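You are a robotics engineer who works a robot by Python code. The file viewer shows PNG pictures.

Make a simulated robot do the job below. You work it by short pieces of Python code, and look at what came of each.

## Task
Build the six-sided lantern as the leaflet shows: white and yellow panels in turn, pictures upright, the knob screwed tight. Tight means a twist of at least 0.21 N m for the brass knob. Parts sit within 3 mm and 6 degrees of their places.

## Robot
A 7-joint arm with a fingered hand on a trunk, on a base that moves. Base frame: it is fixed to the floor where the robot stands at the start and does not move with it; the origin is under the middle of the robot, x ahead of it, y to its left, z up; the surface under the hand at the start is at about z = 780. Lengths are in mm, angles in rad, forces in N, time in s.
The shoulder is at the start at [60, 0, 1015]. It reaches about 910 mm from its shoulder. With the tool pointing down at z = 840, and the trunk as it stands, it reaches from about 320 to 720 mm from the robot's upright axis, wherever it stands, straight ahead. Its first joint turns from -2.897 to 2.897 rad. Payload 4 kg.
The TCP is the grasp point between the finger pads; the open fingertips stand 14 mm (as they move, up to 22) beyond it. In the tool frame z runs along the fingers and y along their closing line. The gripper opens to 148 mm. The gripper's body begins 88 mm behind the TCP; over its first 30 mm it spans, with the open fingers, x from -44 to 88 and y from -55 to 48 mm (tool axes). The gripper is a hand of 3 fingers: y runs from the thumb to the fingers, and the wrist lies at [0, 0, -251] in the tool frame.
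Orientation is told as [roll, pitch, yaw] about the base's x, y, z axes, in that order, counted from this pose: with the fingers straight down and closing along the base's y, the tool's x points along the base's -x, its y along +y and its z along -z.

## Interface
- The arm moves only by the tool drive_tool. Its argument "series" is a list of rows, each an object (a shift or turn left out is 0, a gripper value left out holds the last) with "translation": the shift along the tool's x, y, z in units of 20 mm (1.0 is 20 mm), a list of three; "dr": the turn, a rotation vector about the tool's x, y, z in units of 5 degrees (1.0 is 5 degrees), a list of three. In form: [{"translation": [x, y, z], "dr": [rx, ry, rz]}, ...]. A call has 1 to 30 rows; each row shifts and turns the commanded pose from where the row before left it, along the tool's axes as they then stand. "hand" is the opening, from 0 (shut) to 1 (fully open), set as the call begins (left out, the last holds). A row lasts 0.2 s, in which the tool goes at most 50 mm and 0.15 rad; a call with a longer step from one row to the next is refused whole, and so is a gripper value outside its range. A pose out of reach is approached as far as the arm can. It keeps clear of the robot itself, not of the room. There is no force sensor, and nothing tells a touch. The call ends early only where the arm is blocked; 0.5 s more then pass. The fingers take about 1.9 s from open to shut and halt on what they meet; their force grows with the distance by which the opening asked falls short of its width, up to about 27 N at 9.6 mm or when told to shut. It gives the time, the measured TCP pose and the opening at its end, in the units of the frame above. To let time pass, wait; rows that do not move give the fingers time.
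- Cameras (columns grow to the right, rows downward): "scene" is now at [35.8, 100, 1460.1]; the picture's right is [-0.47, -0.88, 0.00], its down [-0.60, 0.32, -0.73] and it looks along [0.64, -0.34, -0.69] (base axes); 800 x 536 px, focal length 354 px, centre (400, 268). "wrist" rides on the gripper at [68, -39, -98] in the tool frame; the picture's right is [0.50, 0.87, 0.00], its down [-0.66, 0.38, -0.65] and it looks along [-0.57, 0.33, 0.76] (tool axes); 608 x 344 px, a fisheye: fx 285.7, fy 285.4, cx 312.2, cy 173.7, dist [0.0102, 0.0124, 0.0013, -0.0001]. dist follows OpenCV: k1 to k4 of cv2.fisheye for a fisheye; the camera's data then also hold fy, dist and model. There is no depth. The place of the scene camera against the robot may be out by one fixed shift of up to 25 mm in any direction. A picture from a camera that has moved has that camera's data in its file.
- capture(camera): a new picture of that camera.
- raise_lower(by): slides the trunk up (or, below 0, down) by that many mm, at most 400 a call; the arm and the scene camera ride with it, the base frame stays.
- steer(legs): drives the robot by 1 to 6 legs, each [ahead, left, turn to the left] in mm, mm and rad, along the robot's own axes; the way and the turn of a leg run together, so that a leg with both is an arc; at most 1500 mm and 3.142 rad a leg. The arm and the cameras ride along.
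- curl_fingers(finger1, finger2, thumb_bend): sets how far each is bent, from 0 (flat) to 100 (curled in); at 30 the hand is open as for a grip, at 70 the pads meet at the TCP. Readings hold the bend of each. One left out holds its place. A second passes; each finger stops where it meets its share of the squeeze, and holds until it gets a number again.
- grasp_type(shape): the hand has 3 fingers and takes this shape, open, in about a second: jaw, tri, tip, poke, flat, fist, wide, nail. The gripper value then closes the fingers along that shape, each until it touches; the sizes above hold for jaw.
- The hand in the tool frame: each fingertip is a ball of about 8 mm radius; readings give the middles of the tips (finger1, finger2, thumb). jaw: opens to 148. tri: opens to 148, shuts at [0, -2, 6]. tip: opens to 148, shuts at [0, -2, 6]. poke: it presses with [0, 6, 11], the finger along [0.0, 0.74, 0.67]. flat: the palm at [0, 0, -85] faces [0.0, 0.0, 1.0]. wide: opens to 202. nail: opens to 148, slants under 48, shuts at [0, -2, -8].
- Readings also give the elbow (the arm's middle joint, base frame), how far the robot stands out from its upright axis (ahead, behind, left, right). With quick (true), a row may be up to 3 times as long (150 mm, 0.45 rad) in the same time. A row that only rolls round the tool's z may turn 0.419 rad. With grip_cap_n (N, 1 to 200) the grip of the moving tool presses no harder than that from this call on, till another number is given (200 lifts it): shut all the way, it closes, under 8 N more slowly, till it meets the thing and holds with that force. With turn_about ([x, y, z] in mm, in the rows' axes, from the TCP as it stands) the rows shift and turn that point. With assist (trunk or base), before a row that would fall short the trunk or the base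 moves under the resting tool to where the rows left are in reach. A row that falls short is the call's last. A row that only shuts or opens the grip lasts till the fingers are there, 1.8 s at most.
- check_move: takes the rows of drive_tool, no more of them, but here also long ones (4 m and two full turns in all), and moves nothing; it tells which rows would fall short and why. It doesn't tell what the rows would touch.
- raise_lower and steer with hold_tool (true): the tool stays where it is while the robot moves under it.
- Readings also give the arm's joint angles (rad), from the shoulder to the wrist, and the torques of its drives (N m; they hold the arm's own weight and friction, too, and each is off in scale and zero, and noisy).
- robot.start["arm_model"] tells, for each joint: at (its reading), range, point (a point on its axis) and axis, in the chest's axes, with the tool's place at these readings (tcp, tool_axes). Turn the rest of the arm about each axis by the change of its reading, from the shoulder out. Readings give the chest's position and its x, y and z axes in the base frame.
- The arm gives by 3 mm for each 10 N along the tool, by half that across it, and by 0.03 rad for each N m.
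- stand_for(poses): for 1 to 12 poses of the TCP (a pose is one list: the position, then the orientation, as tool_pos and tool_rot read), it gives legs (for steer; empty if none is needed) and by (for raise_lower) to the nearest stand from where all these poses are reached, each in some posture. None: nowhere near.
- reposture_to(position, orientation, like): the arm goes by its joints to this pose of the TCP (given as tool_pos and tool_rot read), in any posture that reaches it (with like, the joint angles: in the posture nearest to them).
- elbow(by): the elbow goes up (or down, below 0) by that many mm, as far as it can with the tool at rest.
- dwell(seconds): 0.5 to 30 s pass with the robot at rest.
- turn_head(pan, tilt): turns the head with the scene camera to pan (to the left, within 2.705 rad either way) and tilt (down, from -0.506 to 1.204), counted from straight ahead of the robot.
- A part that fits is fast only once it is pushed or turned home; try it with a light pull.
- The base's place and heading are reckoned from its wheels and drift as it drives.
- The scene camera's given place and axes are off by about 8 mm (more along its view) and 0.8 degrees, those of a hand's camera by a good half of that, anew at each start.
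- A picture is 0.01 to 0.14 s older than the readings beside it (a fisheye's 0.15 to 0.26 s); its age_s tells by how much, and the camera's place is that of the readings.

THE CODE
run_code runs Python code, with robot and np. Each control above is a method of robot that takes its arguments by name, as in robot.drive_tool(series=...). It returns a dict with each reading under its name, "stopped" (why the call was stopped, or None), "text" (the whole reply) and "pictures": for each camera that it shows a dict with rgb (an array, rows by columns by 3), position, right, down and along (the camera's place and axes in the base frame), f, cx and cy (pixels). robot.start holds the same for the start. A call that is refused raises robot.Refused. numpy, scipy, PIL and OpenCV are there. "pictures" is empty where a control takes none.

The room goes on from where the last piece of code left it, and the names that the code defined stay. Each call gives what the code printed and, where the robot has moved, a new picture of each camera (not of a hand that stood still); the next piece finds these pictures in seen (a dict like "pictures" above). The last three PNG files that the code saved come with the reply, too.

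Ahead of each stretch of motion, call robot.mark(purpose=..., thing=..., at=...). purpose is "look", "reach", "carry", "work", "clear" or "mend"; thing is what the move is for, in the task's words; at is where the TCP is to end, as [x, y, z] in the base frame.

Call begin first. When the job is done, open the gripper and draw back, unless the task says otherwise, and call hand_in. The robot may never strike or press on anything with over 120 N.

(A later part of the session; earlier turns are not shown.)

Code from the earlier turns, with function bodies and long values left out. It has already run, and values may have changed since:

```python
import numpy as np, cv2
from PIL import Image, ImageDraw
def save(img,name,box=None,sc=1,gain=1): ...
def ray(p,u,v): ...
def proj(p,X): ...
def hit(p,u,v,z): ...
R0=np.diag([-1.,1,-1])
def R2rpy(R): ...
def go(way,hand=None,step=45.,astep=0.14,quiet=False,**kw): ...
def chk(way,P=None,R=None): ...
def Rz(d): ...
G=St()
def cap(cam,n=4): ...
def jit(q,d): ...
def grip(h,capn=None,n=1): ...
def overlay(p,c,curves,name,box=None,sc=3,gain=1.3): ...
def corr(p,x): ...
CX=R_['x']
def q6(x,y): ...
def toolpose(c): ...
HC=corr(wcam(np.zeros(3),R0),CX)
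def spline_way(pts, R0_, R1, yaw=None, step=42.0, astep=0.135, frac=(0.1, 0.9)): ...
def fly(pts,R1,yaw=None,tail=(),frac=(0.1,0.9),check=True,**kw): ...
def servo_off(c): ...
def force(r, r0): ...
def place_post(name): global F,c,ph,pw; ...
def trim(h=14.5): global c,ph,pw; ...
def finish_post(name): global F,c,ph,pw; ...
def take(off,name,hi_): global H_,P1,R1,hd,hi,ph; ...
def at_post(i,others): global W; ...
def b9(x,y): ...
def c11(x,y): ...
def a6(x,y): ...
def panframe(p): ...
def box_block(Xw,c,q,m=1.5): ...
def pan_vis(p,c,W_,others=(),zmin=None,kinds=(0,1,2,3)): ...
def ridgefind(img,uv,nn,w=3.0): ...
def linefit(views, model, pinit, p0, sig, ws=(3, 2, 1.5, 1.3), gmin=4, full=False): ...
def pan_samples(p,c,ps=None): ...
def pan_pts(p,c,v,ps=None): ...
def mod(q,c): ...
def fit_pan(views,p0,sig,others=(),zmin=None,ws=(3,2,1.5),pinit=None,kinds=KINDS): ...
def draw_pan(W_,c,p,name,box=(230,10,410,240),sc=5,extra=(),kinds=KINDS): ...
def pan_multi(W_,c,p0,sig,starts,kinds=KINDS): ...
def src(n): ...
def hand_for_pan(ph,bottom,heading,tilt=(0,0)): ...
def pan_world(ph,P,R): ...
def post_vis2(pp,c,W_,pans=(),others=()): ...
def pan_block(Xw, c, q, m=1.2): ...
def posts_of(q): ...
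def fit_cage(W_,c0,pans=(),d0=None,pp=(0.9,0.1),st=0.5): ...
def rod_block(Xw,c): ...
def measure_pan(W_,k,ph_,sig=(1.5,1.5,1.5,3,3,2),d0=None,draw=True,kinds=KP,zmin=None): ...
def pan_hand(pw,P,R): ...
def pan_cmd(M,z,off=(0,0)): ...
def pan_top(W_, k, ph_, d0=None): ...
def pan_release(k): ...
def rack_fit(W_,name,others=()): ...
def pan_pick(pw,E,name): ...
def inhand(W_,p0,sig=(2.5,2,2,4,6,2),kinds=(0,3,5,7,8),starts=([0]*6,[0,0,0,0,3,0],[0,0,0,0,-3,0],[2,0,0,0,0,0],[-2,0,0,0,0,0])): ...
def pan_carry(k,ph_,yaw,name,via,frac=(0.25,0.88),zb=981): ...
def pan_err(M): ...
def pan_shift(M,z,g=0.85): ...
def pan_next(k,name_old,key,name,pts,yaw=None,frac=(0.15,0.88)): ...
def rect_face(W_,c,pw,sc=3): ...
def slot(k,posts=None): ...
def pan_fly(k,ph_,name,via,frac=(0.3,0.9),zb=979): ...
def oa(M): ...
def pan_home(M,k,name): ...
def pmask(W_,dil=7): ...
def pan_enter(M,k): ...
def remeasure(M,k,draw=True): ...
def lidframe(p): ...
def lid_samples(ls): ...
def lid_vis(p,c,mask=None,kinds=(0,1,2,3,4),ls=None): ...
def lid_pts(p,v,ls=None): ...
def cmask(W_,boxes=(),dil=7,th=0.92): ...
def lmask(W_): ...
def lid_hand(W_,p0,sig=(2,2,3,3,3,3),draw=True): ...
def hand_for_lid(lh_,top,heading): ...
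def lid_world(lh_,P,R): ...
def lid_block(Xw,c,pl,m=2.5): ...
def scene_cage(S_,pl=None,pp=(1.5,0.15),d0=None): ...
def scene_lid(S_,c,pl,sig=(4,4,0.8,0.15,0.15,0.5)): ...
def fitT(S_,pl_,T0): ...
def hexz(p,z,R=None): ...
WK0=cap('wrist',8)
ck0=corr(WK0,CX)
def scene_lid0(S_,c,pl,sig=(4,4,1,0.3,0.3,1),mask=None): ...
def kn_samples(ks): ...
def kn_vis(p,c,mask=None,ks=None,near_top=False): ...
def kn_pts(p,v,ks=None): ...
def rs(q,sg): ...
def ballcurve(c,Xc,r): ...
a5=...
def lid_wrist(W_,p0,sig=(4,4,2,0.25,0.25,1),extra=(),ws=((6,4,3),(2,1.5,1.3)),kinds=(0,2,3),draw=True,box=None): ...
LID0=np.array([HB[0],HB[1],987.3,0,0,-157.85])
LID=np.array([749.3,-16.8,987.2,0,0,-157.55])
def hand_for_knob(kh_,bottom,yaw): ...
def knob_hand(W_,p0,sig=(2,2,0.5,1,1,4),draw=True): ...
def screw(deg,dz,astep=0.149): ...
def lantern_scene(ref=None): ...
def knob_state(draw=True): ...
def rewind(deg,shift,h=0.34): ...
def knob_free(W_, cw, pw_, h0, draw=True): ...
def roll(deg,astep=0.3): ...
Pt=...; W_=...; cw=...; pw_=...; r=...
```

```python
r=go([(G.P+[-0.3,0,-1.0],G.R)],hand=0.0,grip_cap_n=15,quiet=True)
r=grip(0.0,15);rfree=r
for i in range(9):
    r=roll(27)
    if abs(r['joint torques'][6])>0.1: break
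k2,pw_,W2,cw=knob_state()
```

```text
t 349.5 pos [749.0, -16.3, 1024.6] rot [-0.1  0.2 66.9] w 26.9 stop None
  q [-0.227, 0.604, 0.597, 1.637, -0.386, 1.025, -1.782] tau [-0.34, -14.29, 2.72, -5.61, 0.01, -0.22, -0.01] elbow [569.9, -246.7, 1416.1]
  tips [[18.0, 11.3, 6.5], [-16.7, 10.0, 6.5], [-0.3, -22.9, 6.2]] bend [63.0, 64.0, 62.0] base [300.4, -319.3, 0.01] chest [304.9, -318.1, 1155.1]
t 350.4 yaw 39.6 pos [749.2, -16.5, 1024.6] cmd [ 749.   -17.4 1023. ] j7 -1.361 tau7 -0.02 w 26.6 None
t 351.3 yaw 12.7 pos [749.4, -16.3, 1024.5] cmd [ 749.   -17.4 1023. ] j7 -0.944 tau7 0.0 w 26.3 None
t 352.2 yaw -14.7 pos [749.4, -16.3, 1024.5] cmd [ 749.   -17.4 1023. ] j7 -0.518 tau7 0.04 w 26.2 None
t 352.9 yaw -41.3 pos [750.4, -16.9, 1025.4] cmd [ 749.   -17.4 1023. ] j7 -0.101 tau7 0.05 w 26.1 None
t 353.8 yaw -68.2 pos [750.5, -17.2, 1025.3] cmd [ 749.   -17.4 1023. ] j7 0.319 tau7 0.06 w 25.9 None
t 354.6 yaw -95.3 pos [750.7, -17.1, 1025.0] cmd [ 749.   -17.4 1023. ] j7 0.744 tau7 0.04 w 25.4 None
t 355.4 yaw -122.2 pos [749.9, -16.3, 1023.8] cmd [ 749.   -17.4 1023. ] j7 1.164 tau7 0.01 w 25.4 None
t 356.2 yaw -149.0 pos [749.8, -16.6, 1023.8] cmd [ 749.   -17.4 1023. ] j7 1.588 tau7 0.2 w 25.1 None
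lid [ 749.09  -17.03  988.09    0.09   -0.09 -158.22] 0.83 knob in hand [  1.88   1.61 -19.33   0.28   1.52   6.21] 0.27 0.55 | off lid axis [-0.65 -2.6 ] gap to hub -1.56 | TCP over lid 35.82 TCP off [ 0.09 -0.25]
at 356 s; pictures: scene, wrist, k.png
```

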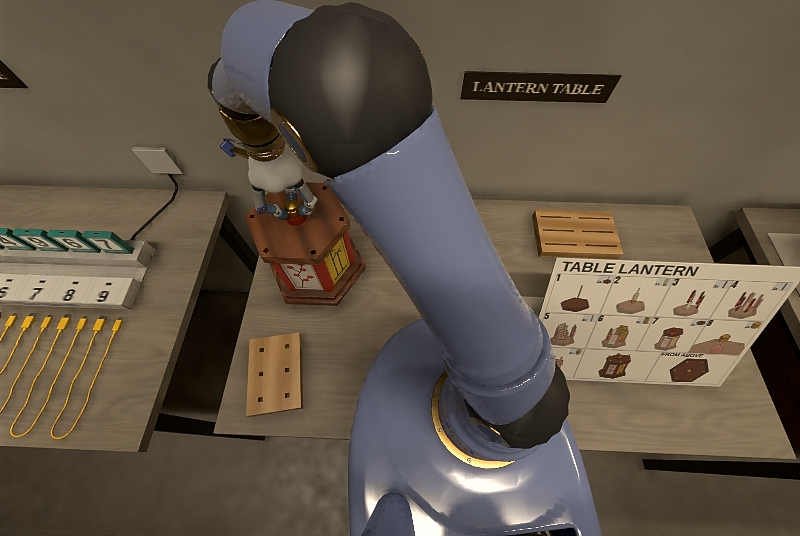

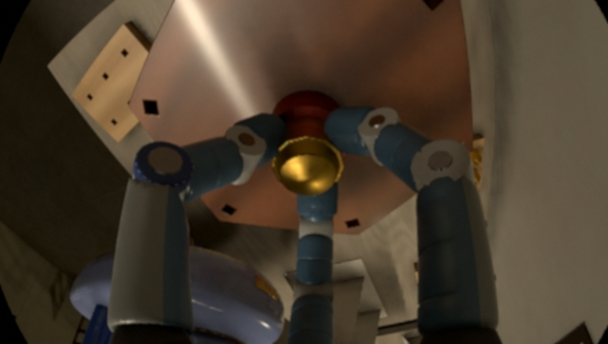

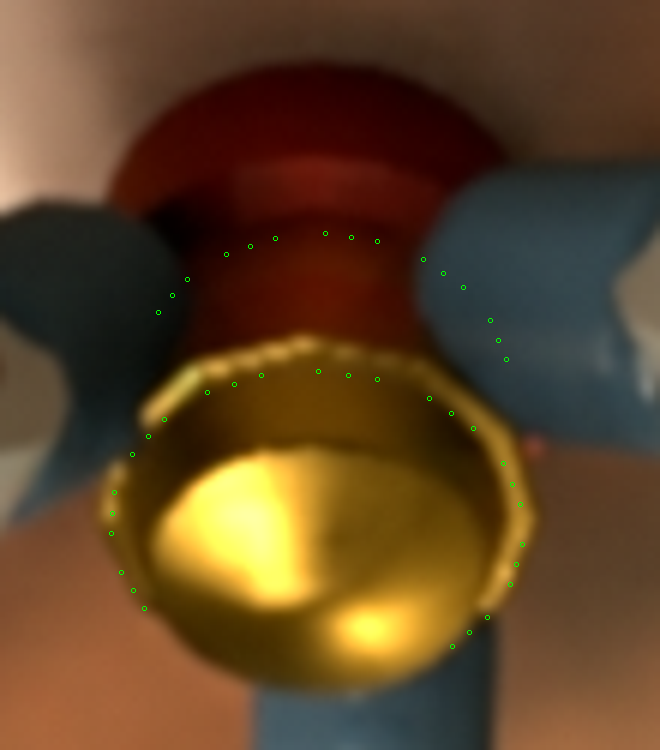

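```python
print(G.r['fingertips'])
def tighten(deg,capn=None):
    kw={} if capn is None else {'grip_cap_n':capn}
    P=G.P.copy();R=G.R.copy();r=go([(P,Rz(-deg/2)@R),(P,Rz(-deg)@R)],quiet=True,**kw)
    print('yaw %.1f'%np.degrees(r['tool_rot'][2]),'cmd %.1f'%np.degrees(R2rpy(G.R)[2]),'pos',r['tool_pos'],'j7',r['joint angles'][6],'tau',r['joint torques'],'tips',r['fingertips'],r['stopped']);return r
r=tighten(8,24)
aa,S_=lantern_scene();print('lantern moved',(aa-a5).round(2))
W_=cap('wrist',5);save(W_['rgb'],'k.png',(225,80,395,225),5,1.8)
```

```text
[[18.1, 7.7, 5.0], [-12.9, 13.8, 4.5], [-0.2, -18.0, 4.5]]
yaw -156.9 cmd -157.0 pos [750.0, -16.3, 1023.5] j7 1.712 tau [-1.43, -14.61, -0.43, -5.43, 0.77, 0.61, 0.31] tips [[16.8, 7.3, 5.4], [-14.0, 12.7, 4.0], [0.6, -18.1, 4.0]] None
scene lid [ 749.59  -16.09  986.95   -0.22   -0.13 -157.68] [0.31 0.19 0.44 0.14 0.15 0.13] 0.13 0.83
lantern moved [-0.22  0.12  0.03 -0.02 -0.13 -0.18]
at 357 s; pictures: scene, wrist, k.png
```

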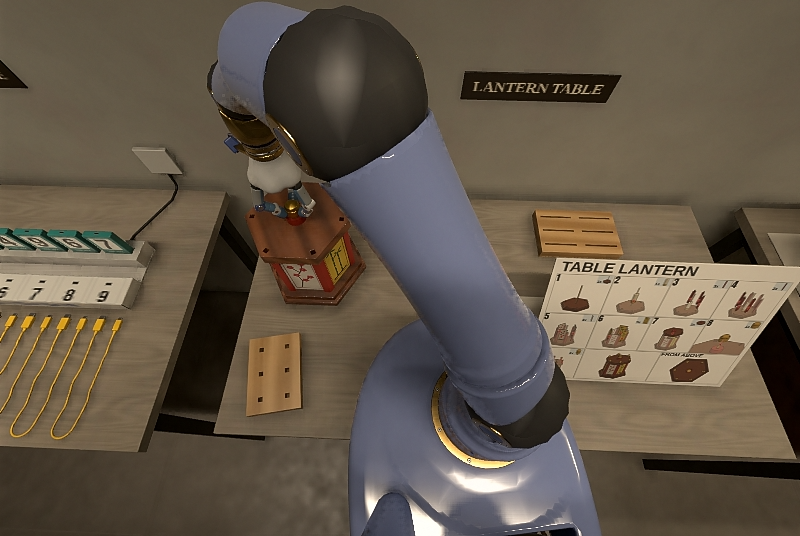

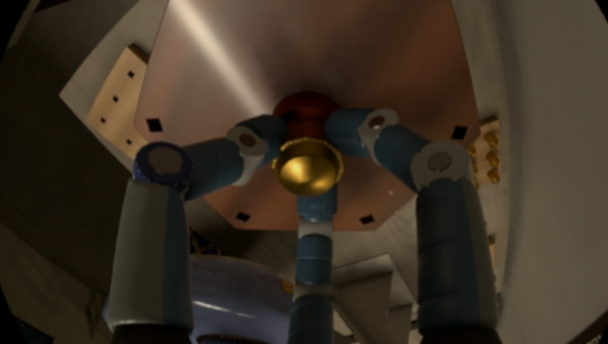

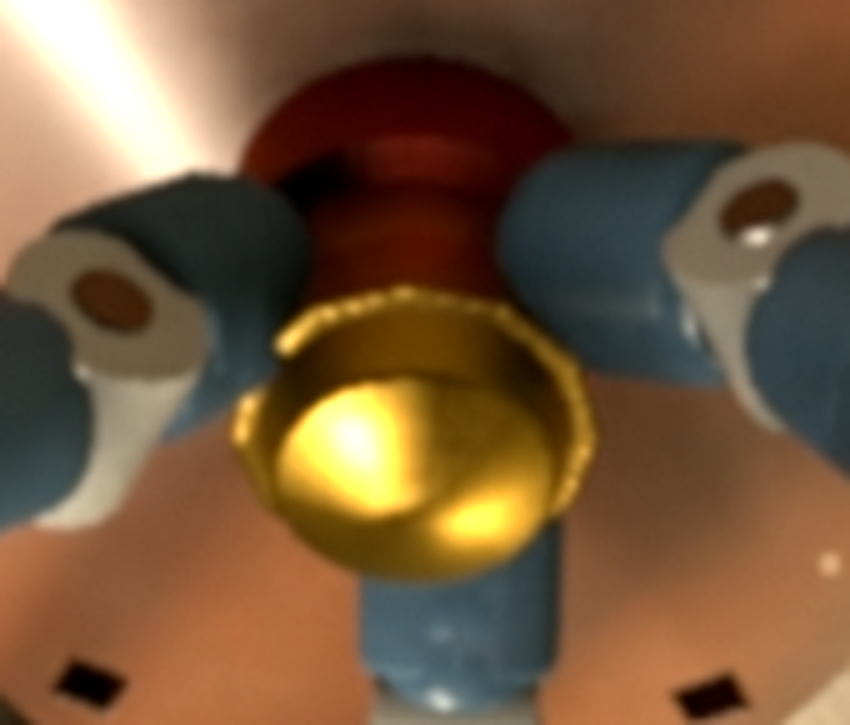

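```python
r=tighten(4.5)
aa,S_=lantern_scene();print('lantern moved',(aa-a5).round(2))
W_=cap('wrist',5);save(W_['rgb'],'k.png',(225,80,395,225),5,1.8)
```

```text
yaw -161.5 cmd -161.5 pos [750.2, -16.3, 1023.6] j7 1.78 tau [-1.17, -15.22, -0.81, -5.22, 0.7, 0.56, 0.38] tips [[16.8, 7.3, 5.4], [-14.0, 12.7, 4.0], [0.1, -18.2, 4.9]] None
scene lid [ 749.51  -16.16  986.75   -0.2    -0.04 -157.7 ] [0.31 0.19 0.44 0.14 0.15 0.13] 0.15 0.86
lantern moved [-0.31  0.06 -0.17 -0.01 -0.04 -0.2 ]
at 358 s; pictures: scene, wrist, k.png
```

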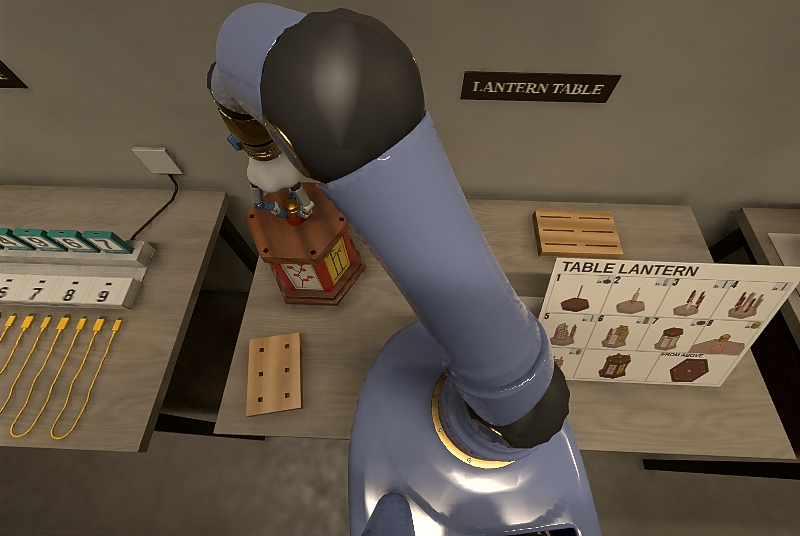

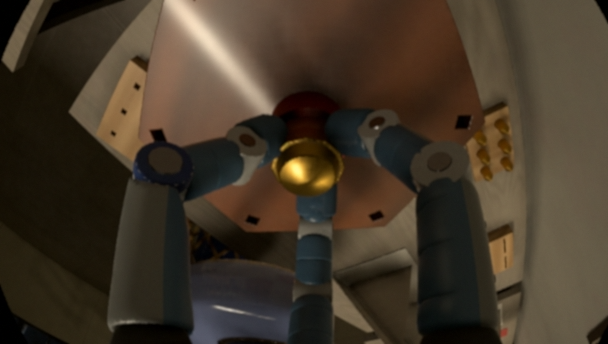

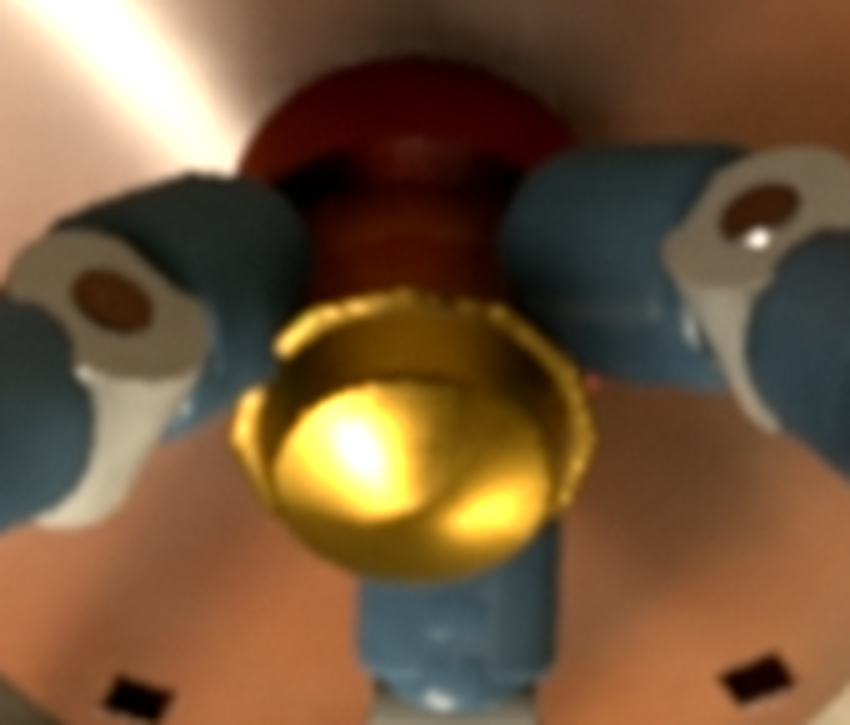

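```python
WF=W_;cf=corr(WF,CX)
a=np.array(overlay(WF,cf,[],None,(462,95,527,190),8,2.2));b=np.array(overlay(WK0,ck0,[],None,(45,40,140,135),8,1.8))
Image.fromarray(np.hstack([a,b])).save('o.png')
save(S_['rgb'],'s.png',(398,192,468,237),12,1.3)
```

```text
at 358 s; pictures: o.png, s.png
```

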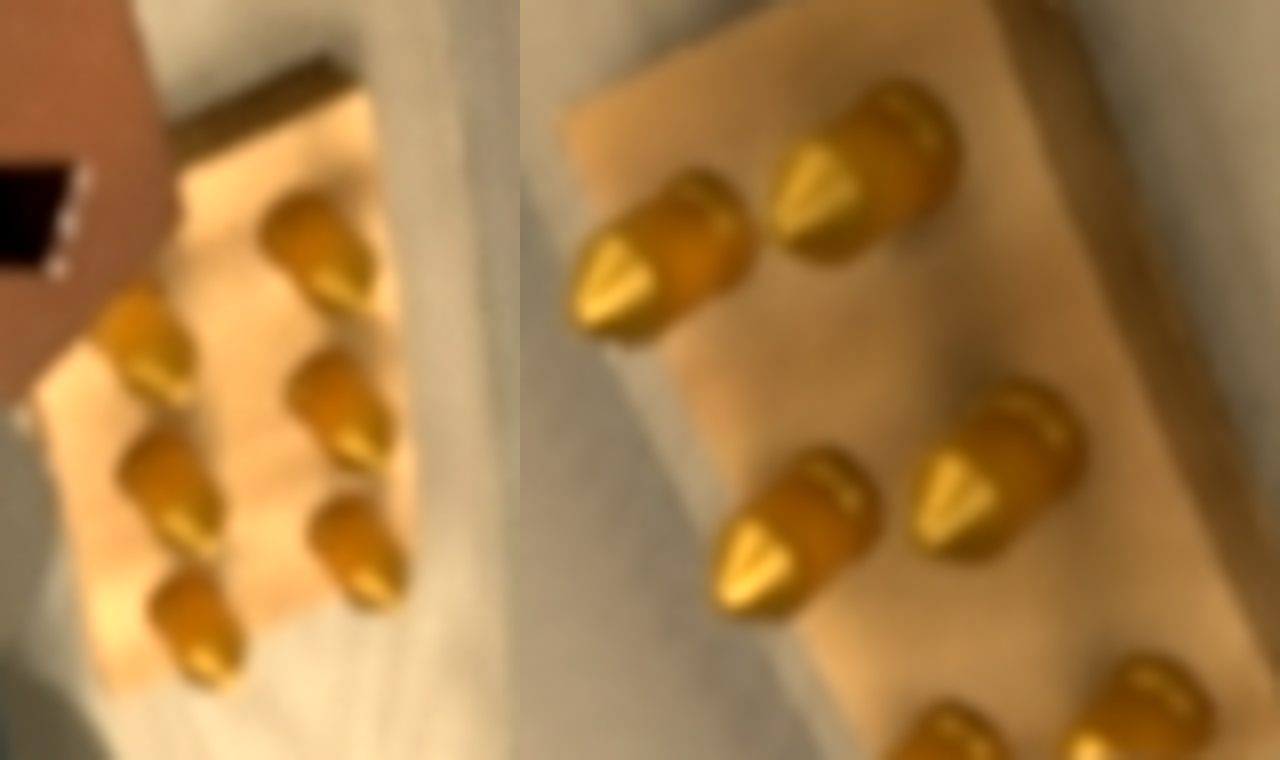

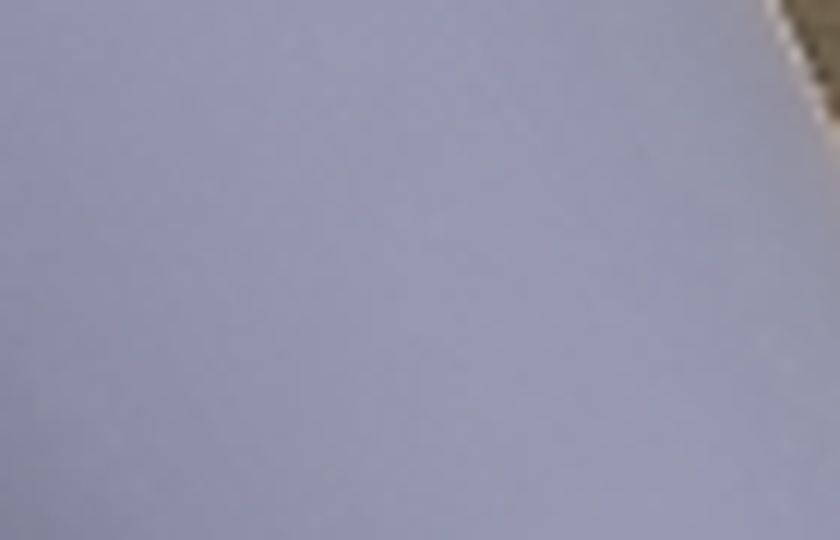

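```python
def tri2(obs):
    A=np.zeros((3,3));b=np.zeros(3)
    for c,u,v in obs:
        d=ray(c,u,v);d=np.array(d)/np.linalg.norm(d);M=np.eye(3)-np.outer(d,d);A+=M;b+=M@c['position']
    Xp=np.linalg.solve(A,b);return Xp,[np.round(proj(c,Xp)-[u,v],1).tolist() for c,u,v in obs]
f=lambda o,u,v:(o[0]+u/8-.5,o[1]+v/8-.5)
pw_,cfr=lid_wrist(WF,LID,sig=(4,4,2,.25,.25,3),kinds=(0,2,5),draw=False)
cfr=jit(cf,np.r_[LID[:3]-pw_[:3],0,0,LID[5]-pw_[5]]);cfr['position']=LID[:3]+Rz(LID[5]-pw_[5])@(cf['position']-pw_[:3])
ckr=jit(ck0,[0,0,0,0,0,0.3]);ckr['position']=LID[:3]+Rz(0.3)@(ck0['position']-LID0[:3])
for n,(a,b) in {'far2':((388,603),(60,322)),'far1':((380,465),(202,600)),'near2':((220,680),(258,228)),'near1':((208,552),(402,535))}.items():
    print(n,tri2([(cfr,*f((462,95),*a)),(ckr,*f((45,40),*b))]))
for n,a in (('far0',(368,312)),('near0',(185,400))): print(n,hit(cfr,*f((462,95),*a),828))
print('corner',tri2([(cfr,*f((462,95),422,575)),(ckr,*f((45,40),42,122))]))
```

```text
wrist lid [ 748.55  -16.69  987.9     0.23    0.01 -158.7 ] [0.09 0.1  0.1  0.09 0.11 0.09] 0.21 0.78
far2 (array([ 886.82, -362.71,  818.73]), [[0.6, 0.3], [1.1, -0.2]])
far1 (array([ 893.4 , -322.02,  818.84]), [[0.4, 0.2], [0.6, -0.1]])
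near2 (array([ 846.87, -357.43,  817.84]), [[0.8, 0.3], [1.5, -0.2]])
near1 (array([ 853.27, -316.57,  819.12]), [[0.1, 0.0], [0.2, -0.0]])
far0 [ 896.92 -272.18  828.  ]
near0 [ 858.36 -266.64  828.  ]
corner (array([ 901.31, -388.61,  795.36]), [[-0.6, -0.3], [-1.1, 0.2]])
at 358 s; pictures: none, as the robot has not moved
```

```python
FN={'n0':[859.5,-276.],'f0':[899.,-281.6],'n1':[853.3,-316.6],'f1':[893.2,-322.2],'n2':[847.,-357.4],'f2':[887.,-362.8]}
Rf=Rz(-83.5)@R0
robot.mark(purpose='clear',thing='brass knob',at=[749.,-17.,1062.])
P=G.P.copy();r=go([(P,G.R),(P,G.R),(P+[0,0,8],G.R),(P+[0,0,38],G.R)],hand=0.34,quiet=True)
T=np.array([*FN['n0'],848.])
robot.mark(purpose='reach',thing='finial 1',at=[float(T[0]),float(T[1]),812.])
r=fly([(765,-50,1070),(830,-190,1030),(856,-265,925),T+[0,0,22]],Rf,tail=[(T+[0,0,6],Rf),(T,Rf),(T,Rf)],hand=0.2)
WF1=cap('wrist',8);cf1=corr(WF1,CX);SF1=cap('scene',6)
save(WF1['rgb'],'w.png',(200,20,440,200),5,1.5)
```

```text
t 363.2 pos [860.3, -276.4, 848.8] rot [ -0.2   0.1 -83.5] w 27.9 stop None
  q [-0.087, 0.876, -0.023, 1.651, 0.031, 0.62, -0.054] tau [-0.02, -17.02, -0.28, -3.99, 0.09, -0.09, -0.03] elbow [642.6, -291.3, 1345.5]
  tips [[19.5, 11.2, 6.1], [-20.7, 11.2, 5.6], [-0.1, -22.4, 6.5]] bend [62.0, 62.0, 62.0] base [300.4, -319.3, 0.01] chest [303.7, -318.5, 1156.0]
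  err [ 0.8 -0.4  0.8] [0.09 0.24 0.02]
at 363 s; pictures: scene, wrist, w.png
```

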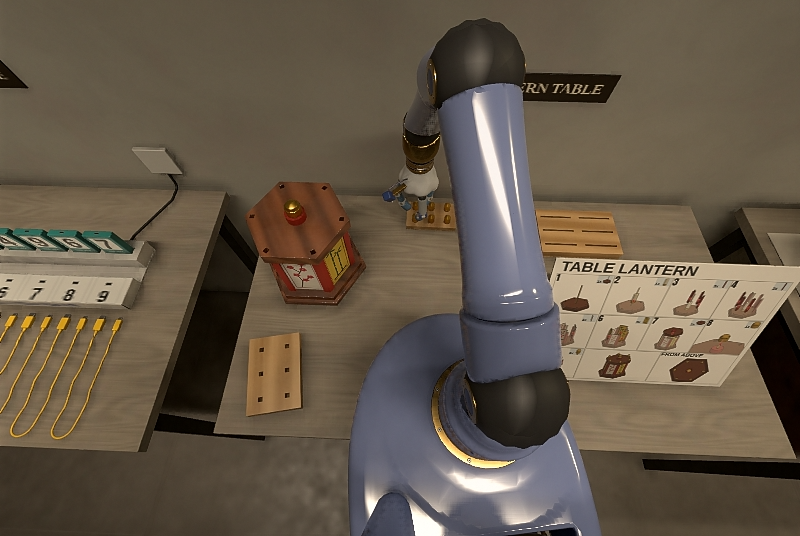

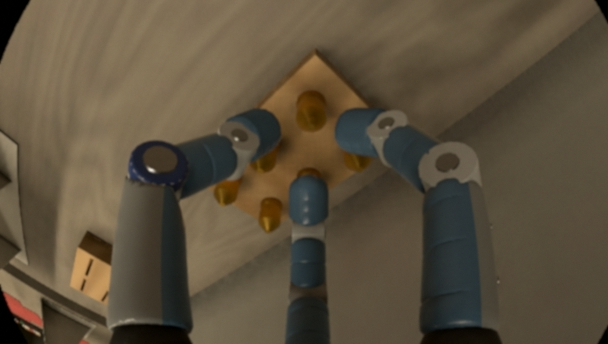

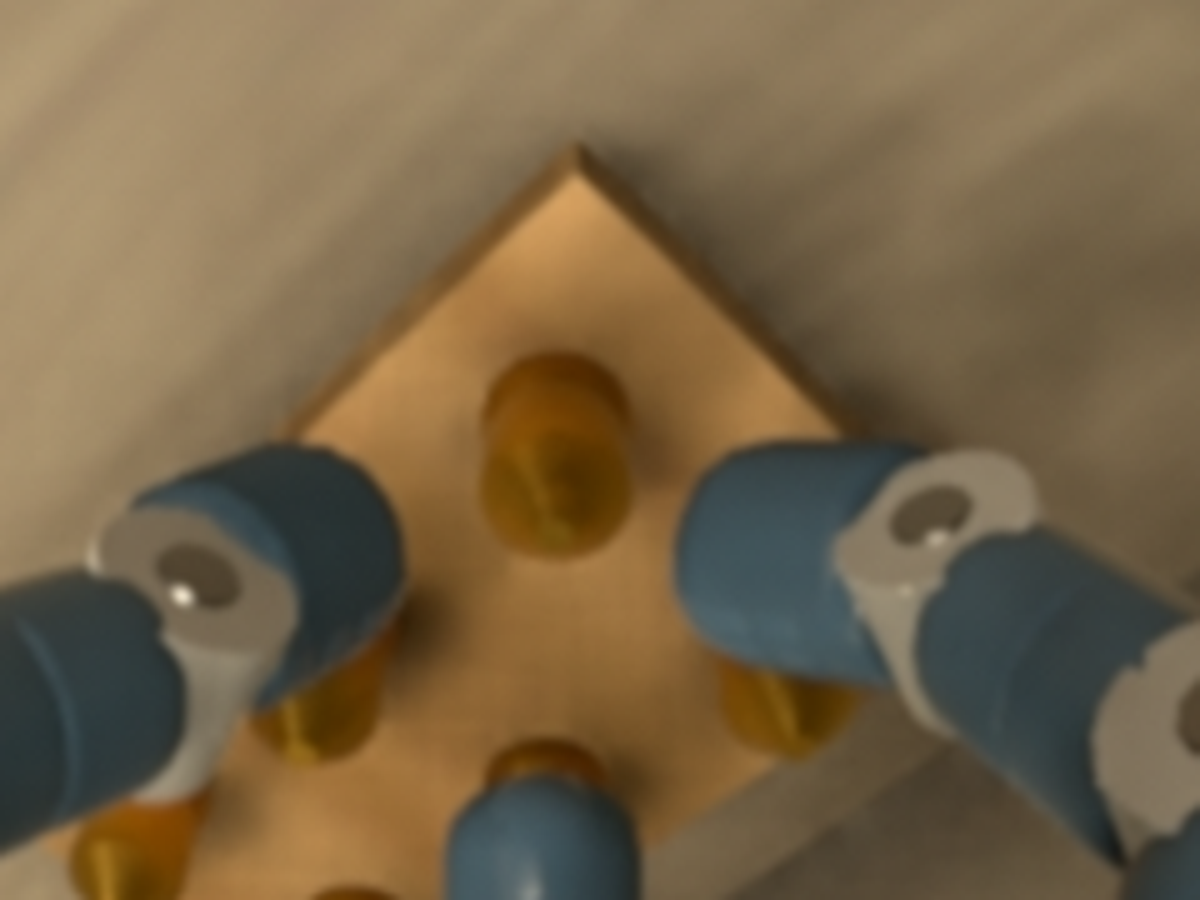

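```python
g=lambda u,v:(200+u/5-.5,20+v/5-.5)
cb=hit(cf1,*g(577,140),777.7);print(cb)
for z in (790,792,794,796): print(z,(proj(cf1,[cb[0],cb[1],z])-[200,20]+.5)*5)
FS=[9.,8.,16.]  # collar radius, body radius, height of the shoulder
def fin_pts(p,c,fs=None,mask=None,v=None):
    fs=FS if fs is None else fs;O,F=lidframe([*p[:5],0]);Cm=F.T@(c['position']-O);a0=np.arctan2(Cm[1],Cm[0]);A=[];T=[]
    for a in np.radians(np.linspace(-75,75,13)): A.append([fs[0]*np.cos(a0+a),fs[0]*np.sin(a0+a),0]);T.append([-np.sin(a0+a),np.cos(a0+a),0])
    for a in np.radians(np.r_[np.linspace(95,160,7),-np.linspace(95,160,7)]): A.append([fs[1]*np.cos(a0+a),fs[1]*np.sin(a0+a),fs[2]]);T.append([-np.sin(a0+a),np.cos(a0+a),0])
    b=np.arccos(fs[1]/np.hypot(Cm[0],Cm[1]))
    for s in (1,-1):
        for z in np.linspace(8,fs[2]-1,3): A.append([fs[1]*np.cos(a0+s*b),fs[1]*np.sin(a0+s*b),z]);T.append([0,0,1])
    A=O+np.array(A)@F.T;T=np.array(T)@F.T
    if v is None:
        if mask is None: v=np.ones(len(A),bool)
        else:
            uv=proj(c,A);return ~mask[np.clip(uv[:,1].round().astype(int),0,mask.shape[0]-1),np.clip(uv[:,0].round().astype(int),0,mask.shape[1]-1)]
    return A[v],T[v],np.zeros(v.sum(),bool)
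for zr in (792,794,796):
    p0=np.r_[*FN['n0'],zr,0,0,FS];p0[:2]=hit(cf1,*g(557,413),zr+1.5)[:2]
    q,sd,e,n=linefit([(WF1['rgb'],cf1)],lambda q,c:fin_pts(q[:5],c,q[5:]),p0,p0,[3,3,0.01,0.01,0.01,1,1,3],(2.5,2,1.5,1.3));print(q.round(2),sd.round(2),e,n)
    if zr==794: qf=q
overlay(WF1,cf1,[[a] for a in fin_pts(qf[:5],cf1,qf[5:])[0]],'o.png',(280,80,345,145),12,1.8);print(servo_off(cf1)[0])
```

```text
[ 842.91 -249.59  777.7 ]
790 [577.78 169.44]
792 [577.92 174.63]
794 [578.06 179.95]
796 [578.21 185.4 ]
[ 859.2  -275.45  792.     -0.      0.      8.84    8.11   18.92] [0.16 0.22 0.01 0.01 0.01 0.2  0.1  0.53] 0.09 0.94
[ 858.61 -274.64  794.     -0.      0.      8.72    8.01   18.66] [0.16 0.22 0.01 0.01 0.01 0.19 0.1  0.52] 0.09 0.94
[ 858.02 -273.82  796.     -0.      0.      8.61    7.91   18.4 ] [0.16 0.22 0.01 0.01 0.01 0.19 0.09 0.52] 0.09 0.97
[-0.54 -1.58  1.17]
at 363 s; pictures: o.png
```

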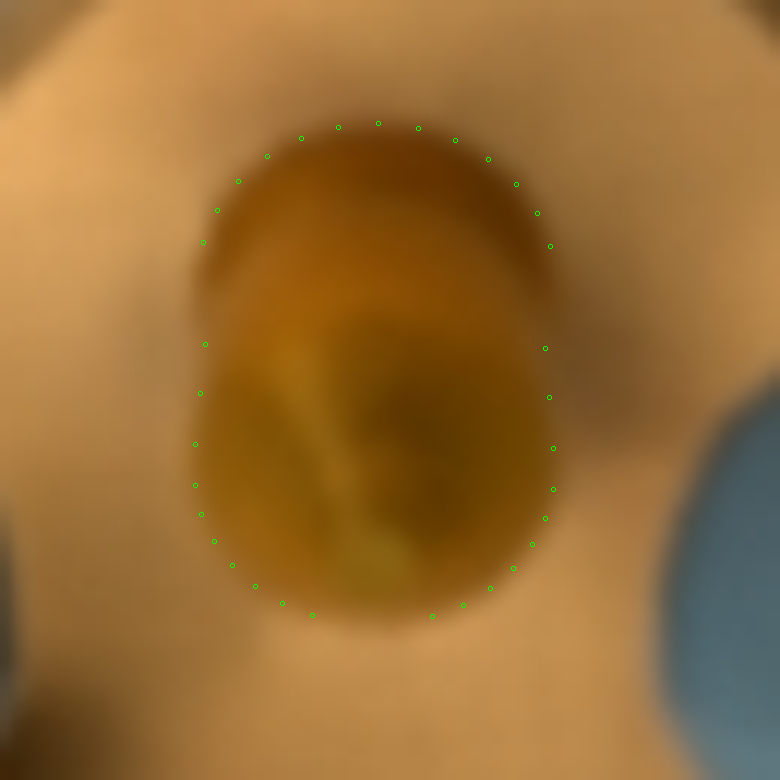

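```python
FS=[8.8,8.03,18.7];ZR=793.5
def fin_pick(xy,E,name,R=None):
    R=Rf if R is None else R;T=np.array([xy[0],xy[1],ZR+18.6])-E
    robot.mark(purpose='reach',thing=name,at=[float(a) for a in T]);r0=G.r
    r=go([(T+[0,0,14],R),(T,R,8)],step=22,quiet=True);print(r['tool_pos'],T.round(1),'F',force(r,r0).round(1))
    r=grip(0.0,10);return r
r=fin_pick([858.75,-274.85],np.array([-0.3,-0.8,0.6]),'finial 1')
Wg0=cap('wrist',4)
robot.mark(purpose='carry',thing='finial 1',at=[832.,17.,1006.])
P=G.P.copy();r=go([(P+[0,0,3],Rf),(P+[0,0,10],Rf),(P+[0,0,22],Rf),(P+[0,0,48],Rf)],step=30)
Wg=cap('wrist',6)
Image.fromarray(np.hstack([np.array(overlay(w,HC,[],None,(265,70,355,190),7,1.8)) for w in (Wg0,Wg)])).save('o.png')
```

```text
[857.3, -272.6, 811.9] [ 859.  -274.   811.5] F [ 0.8 -0.3 -0.9]
t 365.9 pos [857.2, -272.6, 811.8] rot [ -0.2   0.1 -83.5] w 12.2 stop None
  q [-0.093, 0.958, -0.019, 1.63, 0.033, 0.557, -0.049] tau [-0.23, -17.21, -0.28, -4.14, 0.07, 0.03, -0.01] elbow [659.9, -289.2, 1319.9]
  tips [[12.4, 6.6, 5.8], [-12.7, 6.3, 5.6], [0.9, -12.9, 6.0]] bend [67.0, 66.0, 67.0] base [300.4, -319.3, 0.01] chest [303.8, -318.5, 1156.0]
t 367.2 pos [858.3, -272.9, 861.3] rot [ -0.2   0.1 -83.5] w 11.9 stop None
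  q [-0.093, 0.848, -0.023, 1.662, 0.03, 0.635, -0.049] tau [-0.57, -16.43, -0.39, -4.82, 0.07, 0.09, 0.0] elbow [643.1, -289.7, 1350.2]
  tips [[12.4, 6.6, 5.8], [-12.7, 6.3, 5.6], [-0.3, -14.0, 6.3]] bend [67.0, 66.0, 67.0] base [300.4, -319.3, 0.01] chest [304.0, -318.5, 1155.9]
  err [-0.75  1.15  1.8 ] [0.09 0.24 0.02]
at 367 s; pictures: scene, wrist, o.png
```

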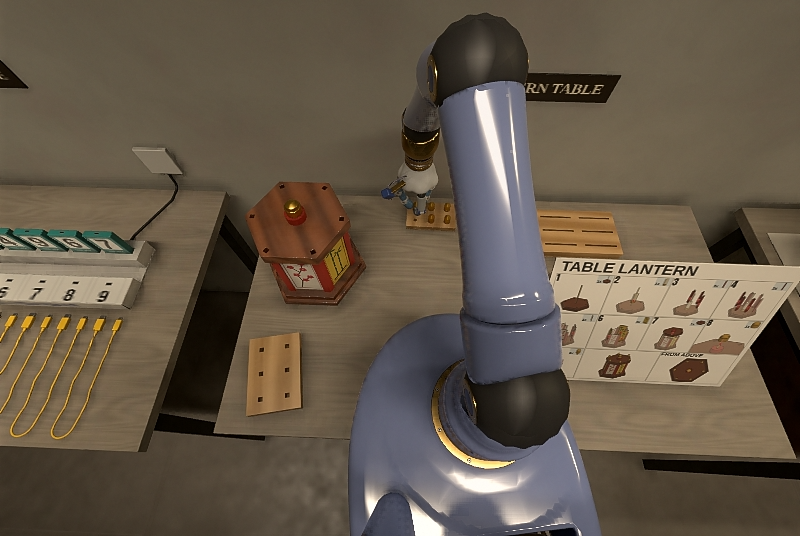

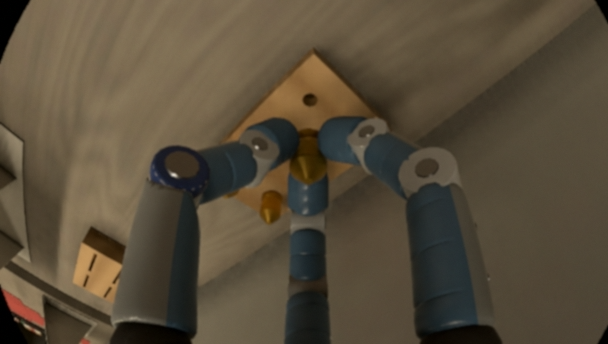

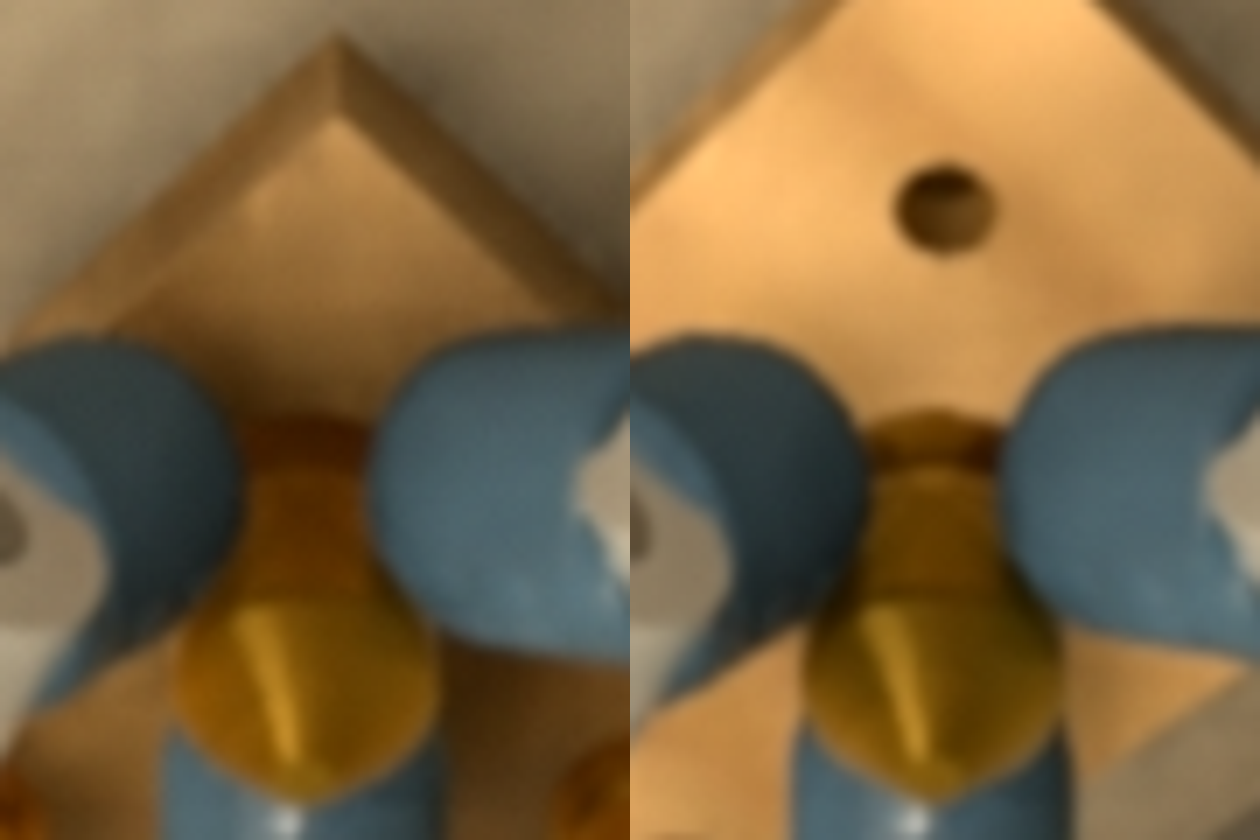

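```python
def finh_pts(p,c,ft=None):
    ft=FT if ft is None else ft   # tip height, tip radius
    O,F=lidframe([*p[:5],0]);Cm=F.T@(c['position']-O);a0=np.arctan2(Cm[1],Cm[0]);A=[];T=[];u=lambda a:np.array([np.cos(a0+a),np.sin(a0+a)])
    for a in np.radians(np.linspace(-20,20,7)): A.append([*(FS[0]*u(a)),0]);T.append([*u(a+np.pi/2),0])
    for a in np.radians(np.r_[np.linspace(75,125,6),-np.linspace(75,125,6)]): A.append([*(FS[1]*u(a)),FS[2]]);T.append([*u(a+np.pi/2),0])
    # outline of the cone
    za=FS[2]+(ft[0]-FS[2])*FS[1]/(FS[1]-ft[1]);D=np.hypot(Cm[0],Cm[1]);cb=np.clip(-FS[1]*(Cm[2]-za)/(za-FS[2])/D,-1,1);b=np.arccos(cb)
    for s in (1,-1):
        B=np.array([*(FS[1]*u(s*b)),FS[2]]);Ap=np.array([0,0,za])
        for t in np.linspace(0.1,0.7,6): A.append(B+t*(Ap-B));T.append((Ap-B)/np.linalg.norm(Ap-B))
    A=O+np.array(A)@F.T;return A,np.array(T)@F.T,np.zeros(len(A),bool)
cg0=corr(Wg0,CX);Pt,Rt=toolpose(cg0);print(Pt,ZR-Pt[2])
z0=ZR-Pt[2]
for h in (27,29,31):
    p0=np.array([0,0,z0,0,0,h]);q,sd,e,n=linefit([(Wg0['rgb'],HC)],lambda q,c:finh_pts(q[:5],c,[q[5],1.0]),p0,p0,[2,2,0.5,1,1,4],(3,2,1.5,1.3));print(q.round(2),sd.round(2),e,n)
FT=[q[5],1.0];q0=q[:5]
def fin_hand(W_,p0,sig=(1.5,1.5,0.5,3,3)):
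    q,sd,e,n=linefit([(W_['rgb'],HC)],lambda q,c:finh_pts(q,c),p0,p0,sig,(3,2,1.5,1.3));print('finial in hand',q.round(2),sd.round(2),e,n);return q
fh=fin_hand(Wg,q0)
Image.fromarray(np.hstack([np.array(overlay(w,HC,[[a] for a in finh_pts(p,HC)[0]],None,(280,115,340,190),10,1.8)) for w,p in ((Wg0,q0),(Wg,fh))])).save('o.png')
```

```text
[ 856.99 -273.41  812.21] -18.71281274572641
[ -0.02   0.88 -17.58  -0.52   0.85  27.84] [0.24 0.24 0.36 0.77 0.8  0.37] 0.18 0.87
[  0.01   0.9  -17.61  -0.52   0.85  27.85] [0.24 0.24 0.35 0.76 0.8  0.37] 0.16 0.94
[ -0.04   0.9  -17.56  -0.42   0.86  27.87] [0.24 0.24 0.35 0.76 0.8  0.37] 0.16 0.9
finial in hand [ -0.12   0.32 -17.11  -0.43  -0.51] [0.27 0.3  0.4  0.95 0.75] 0.19 0.74
at 367 s; pictures: o.png
```

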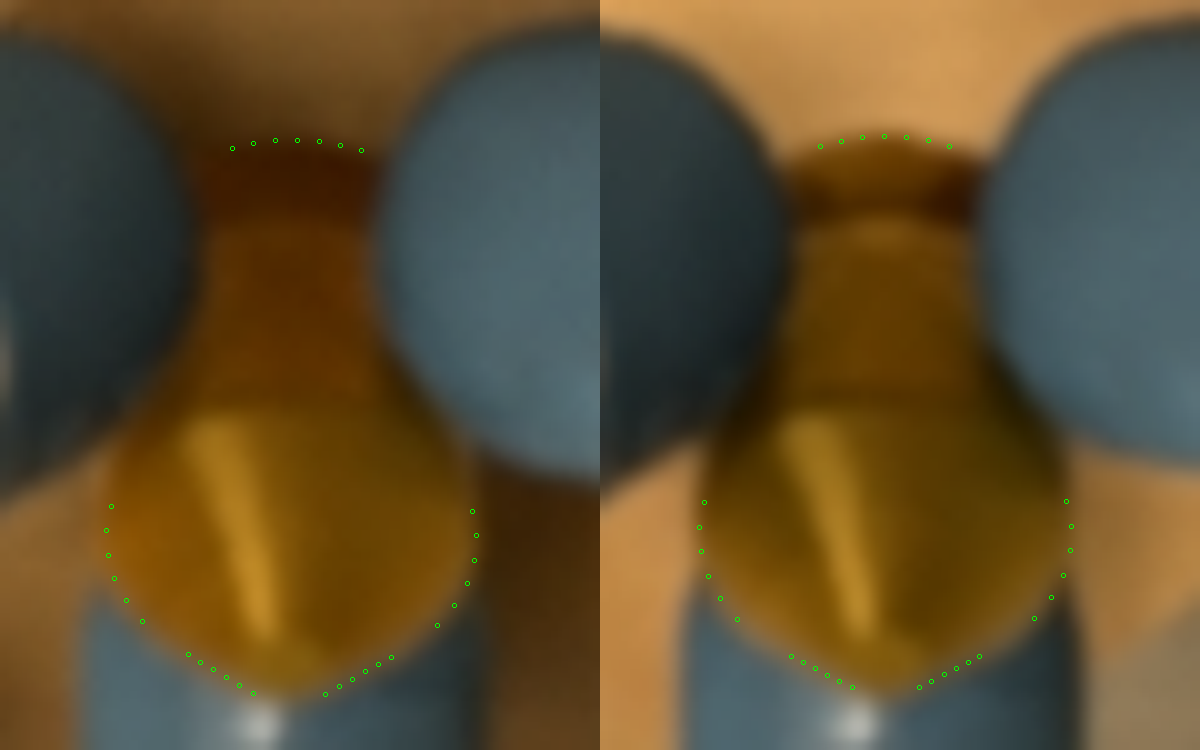

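```python
def hole(i,L=None):
    L=LID if L is None else L;O,F=lidframe(L);return O+F@np.array([90*np.cos(np.radians(60*i)),90*np.sin(np.radians(60*i)),0])
print([hole(i).round(1) for i in range(6)])
FPL=[]
def cyl_block(Xw,c,xy,r,z0,z1):
    C=c['position'];out=np.zeros(len(Xw),bool)
    for z in np.arange(z0,z1+1,3.):
        t=(z-Xw[:,2])/(C[2]-Xw[:,2]);Q=Xw+t[:,None]*(C-Xw);out|=(t>=0)&(np.hypot(Q[:,0]-xy[0],Q[:,1]-xy[1])<r)
    return out
def fin_measure(i,fh_,draw=True):
    W_=cap('wrist',6);c=corr(W_,CX);m=cmask(W_,[(112,143,215,344),(200,118,405,200),(385,135,500,344),(286,190,332,344)],th=0.97,dil=5);best=None
    for d in ([0,0],[1.5,0],[-1.5,0],[0,1.5],[0,-1.5]):
        p=LID+np.r_[d,0.4,0,0,0]
        for w in ((4,3,2),(1.5,1.3)):
            v=lid_vis(p,c,m,(0,2,5));A=lid_pts(p,np.ones(len(v),bool))[0];v&=~cyl_block(A,c,p[:2],18.5,1005,1038)
            for j in FPL: v&=~cyl_block(A,c,hole(j,p)[:2],11,p[2]+0.5,1016)
            c['v']=v;p,sd,e,n=linefit([(W_['rgb'],c)],lambda q,c:lid_pts(q,c['v']),p,LID,(3,3,1.5,0.2,0.2,0.4),w)
        if best is None or n-e>best[3]-best[2]: best=(p,sd,e,n,v)
        if n>0.85: break
    p,sd,e,n,v=best;Pt,Rt=toolpose(c);h=hole(i,p)
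    fv=fin_hand(W_,fh_,(1.0,1.0,0.3,2.5,2.5));O,F=lidframe([*fv,0]);Q=Rt@R0.T;base=Pt+Q@O;tip=Pt+Q@(O-F[:,2]*10*0.7)
    print('lid',p.round(2),sd[:3].round(2),e,n,int(v.sum()),'| peg off',(tip-h)[:2].round(2),'base over lid %.2f'%(base[2]-h[2]),'| TCP off',(Pt-h).round(2))
    if draw: overlay(W_,c,[[a] for a in lid_pts(p,v)[0]]+[([Pt+Q@a],(0,255,255)) for a in finh_pts(fv,HC)[0]],'o.png',(20,0,590,260),2.3,1.5)
    return dict(off=(tip-h)[:2],z=base[2]-h[2],fh=fv,n=n,W=W_,p=p,c=c)
def fin_fly(i,via,fh_,head=()):
    T=hole(i)-Rz(-83.5)@np.array(fh_[:3])+[0,0,15.5]
    way=list(head)+spline_way([head[-1][0] if head else G.P]+list(via)+[T+[0,0,22]],G.R,Rf)+[(T+[0,0,7],Rf),(T,Rf),(T,Rf)]
    t=chk(way[3::3]+[way[-1]])
    if not t.startswith('every'): print('CHECK',t);return
    r=go(way,astep=0.149,quiet=True);print(r['time_s'],r['tool_pos'],T.round(1),r['gripper_width'],r['stopped']);return fin_measure(i,fh_)
fh=np.array([0.1,0.5,-18.1,0,0])
M=fin_fly(3,[(858,-255,940),(856,-160,1045),(843,-30,1062)],fh)
```

```text
[array([666.1, -51.2, 987.2]), array([ 737.5, -106. ,  987.2]), array([820.7, -71.7, 987.2]), array([832.5,  17.6, 987.2]), array([761.1,  72.4, 987.2]), array([677.9,  38.1, 987.2])]
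369.9 [832.1, 19.6, 1022.6] [ 832.    17.6 1020.8] 11.9 None
finial in hand [ -0.02   0.52 -17.91  -1.38   1.18] [0.24 0.29 0.27 0.95 0.73] 0.26 0.65
lid [ 748.22  -17.57  986.59    0.3     0.12 -157.69] [0.09 0.09 0.14] 0.17 0.97 64 | peg off [0.53 2.57] base over lid 18.74 | TCP off [ 0.32  2.38 36.65]
at 370 s; pictures: scene, wrist, o.png
```

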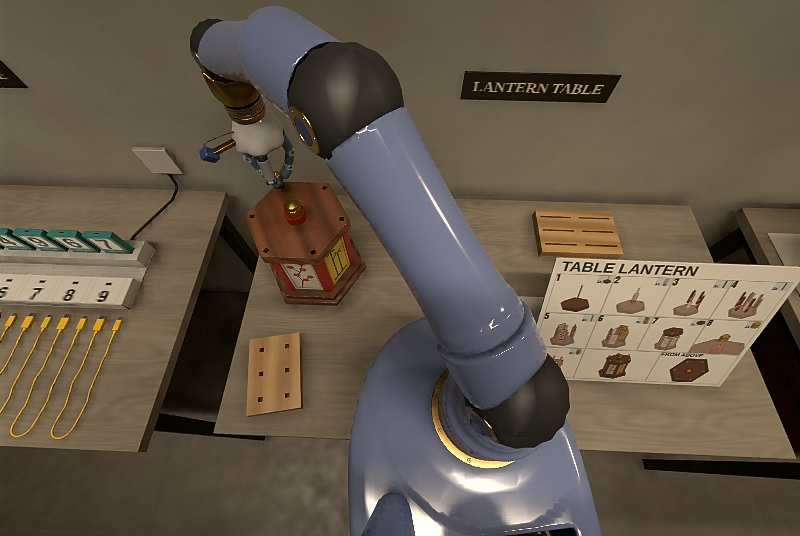

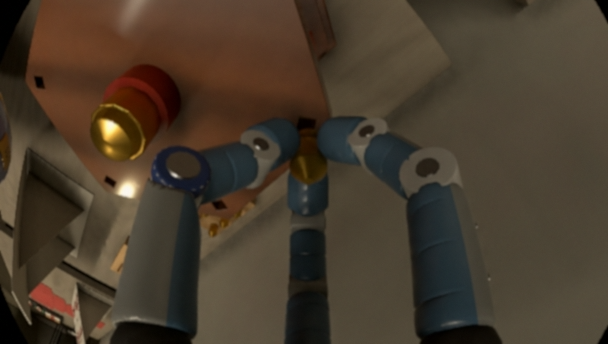

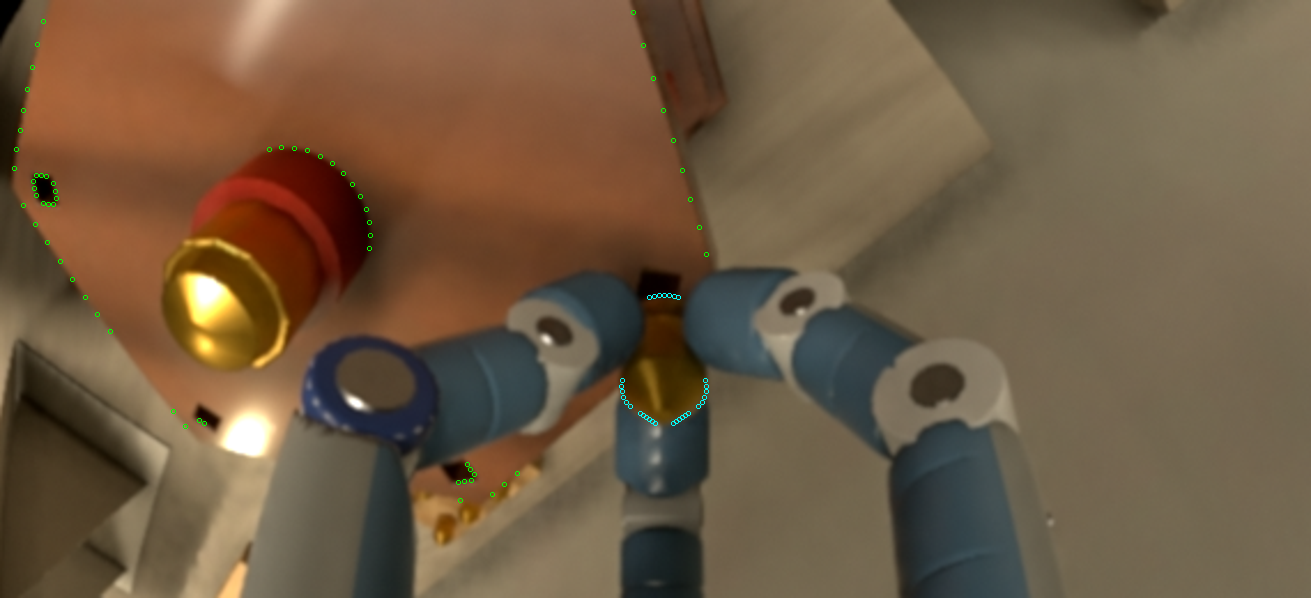

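```python
def fin_trim(M,i,z,g):
    P=G.P+np.r_[-g*M['off'],z-M['z']];r=go([(P,G.R),(P,G.R)],step=8,quiet=True);return fin_measure(i,M['fh'])
M2=fin_trim(M,3,12.5,0.7)
```

```text
finial in hand [ -0.08   0.68 -17.74  -0.74   0.82] [0.23 0.28 0.27 0.91 0.69] 0.27 0.68
lid [ 748.99  -18.01  986.56    0.3     0.09 -157.75] [0.09 0.09 0.12] 0.16 0.94 62 | peg off [-0.19  0.53] base over lid 10.97 | TCP off [-0.67  0.26 28.71]
at 371 s; pictures: scene, wrist, o.png
```

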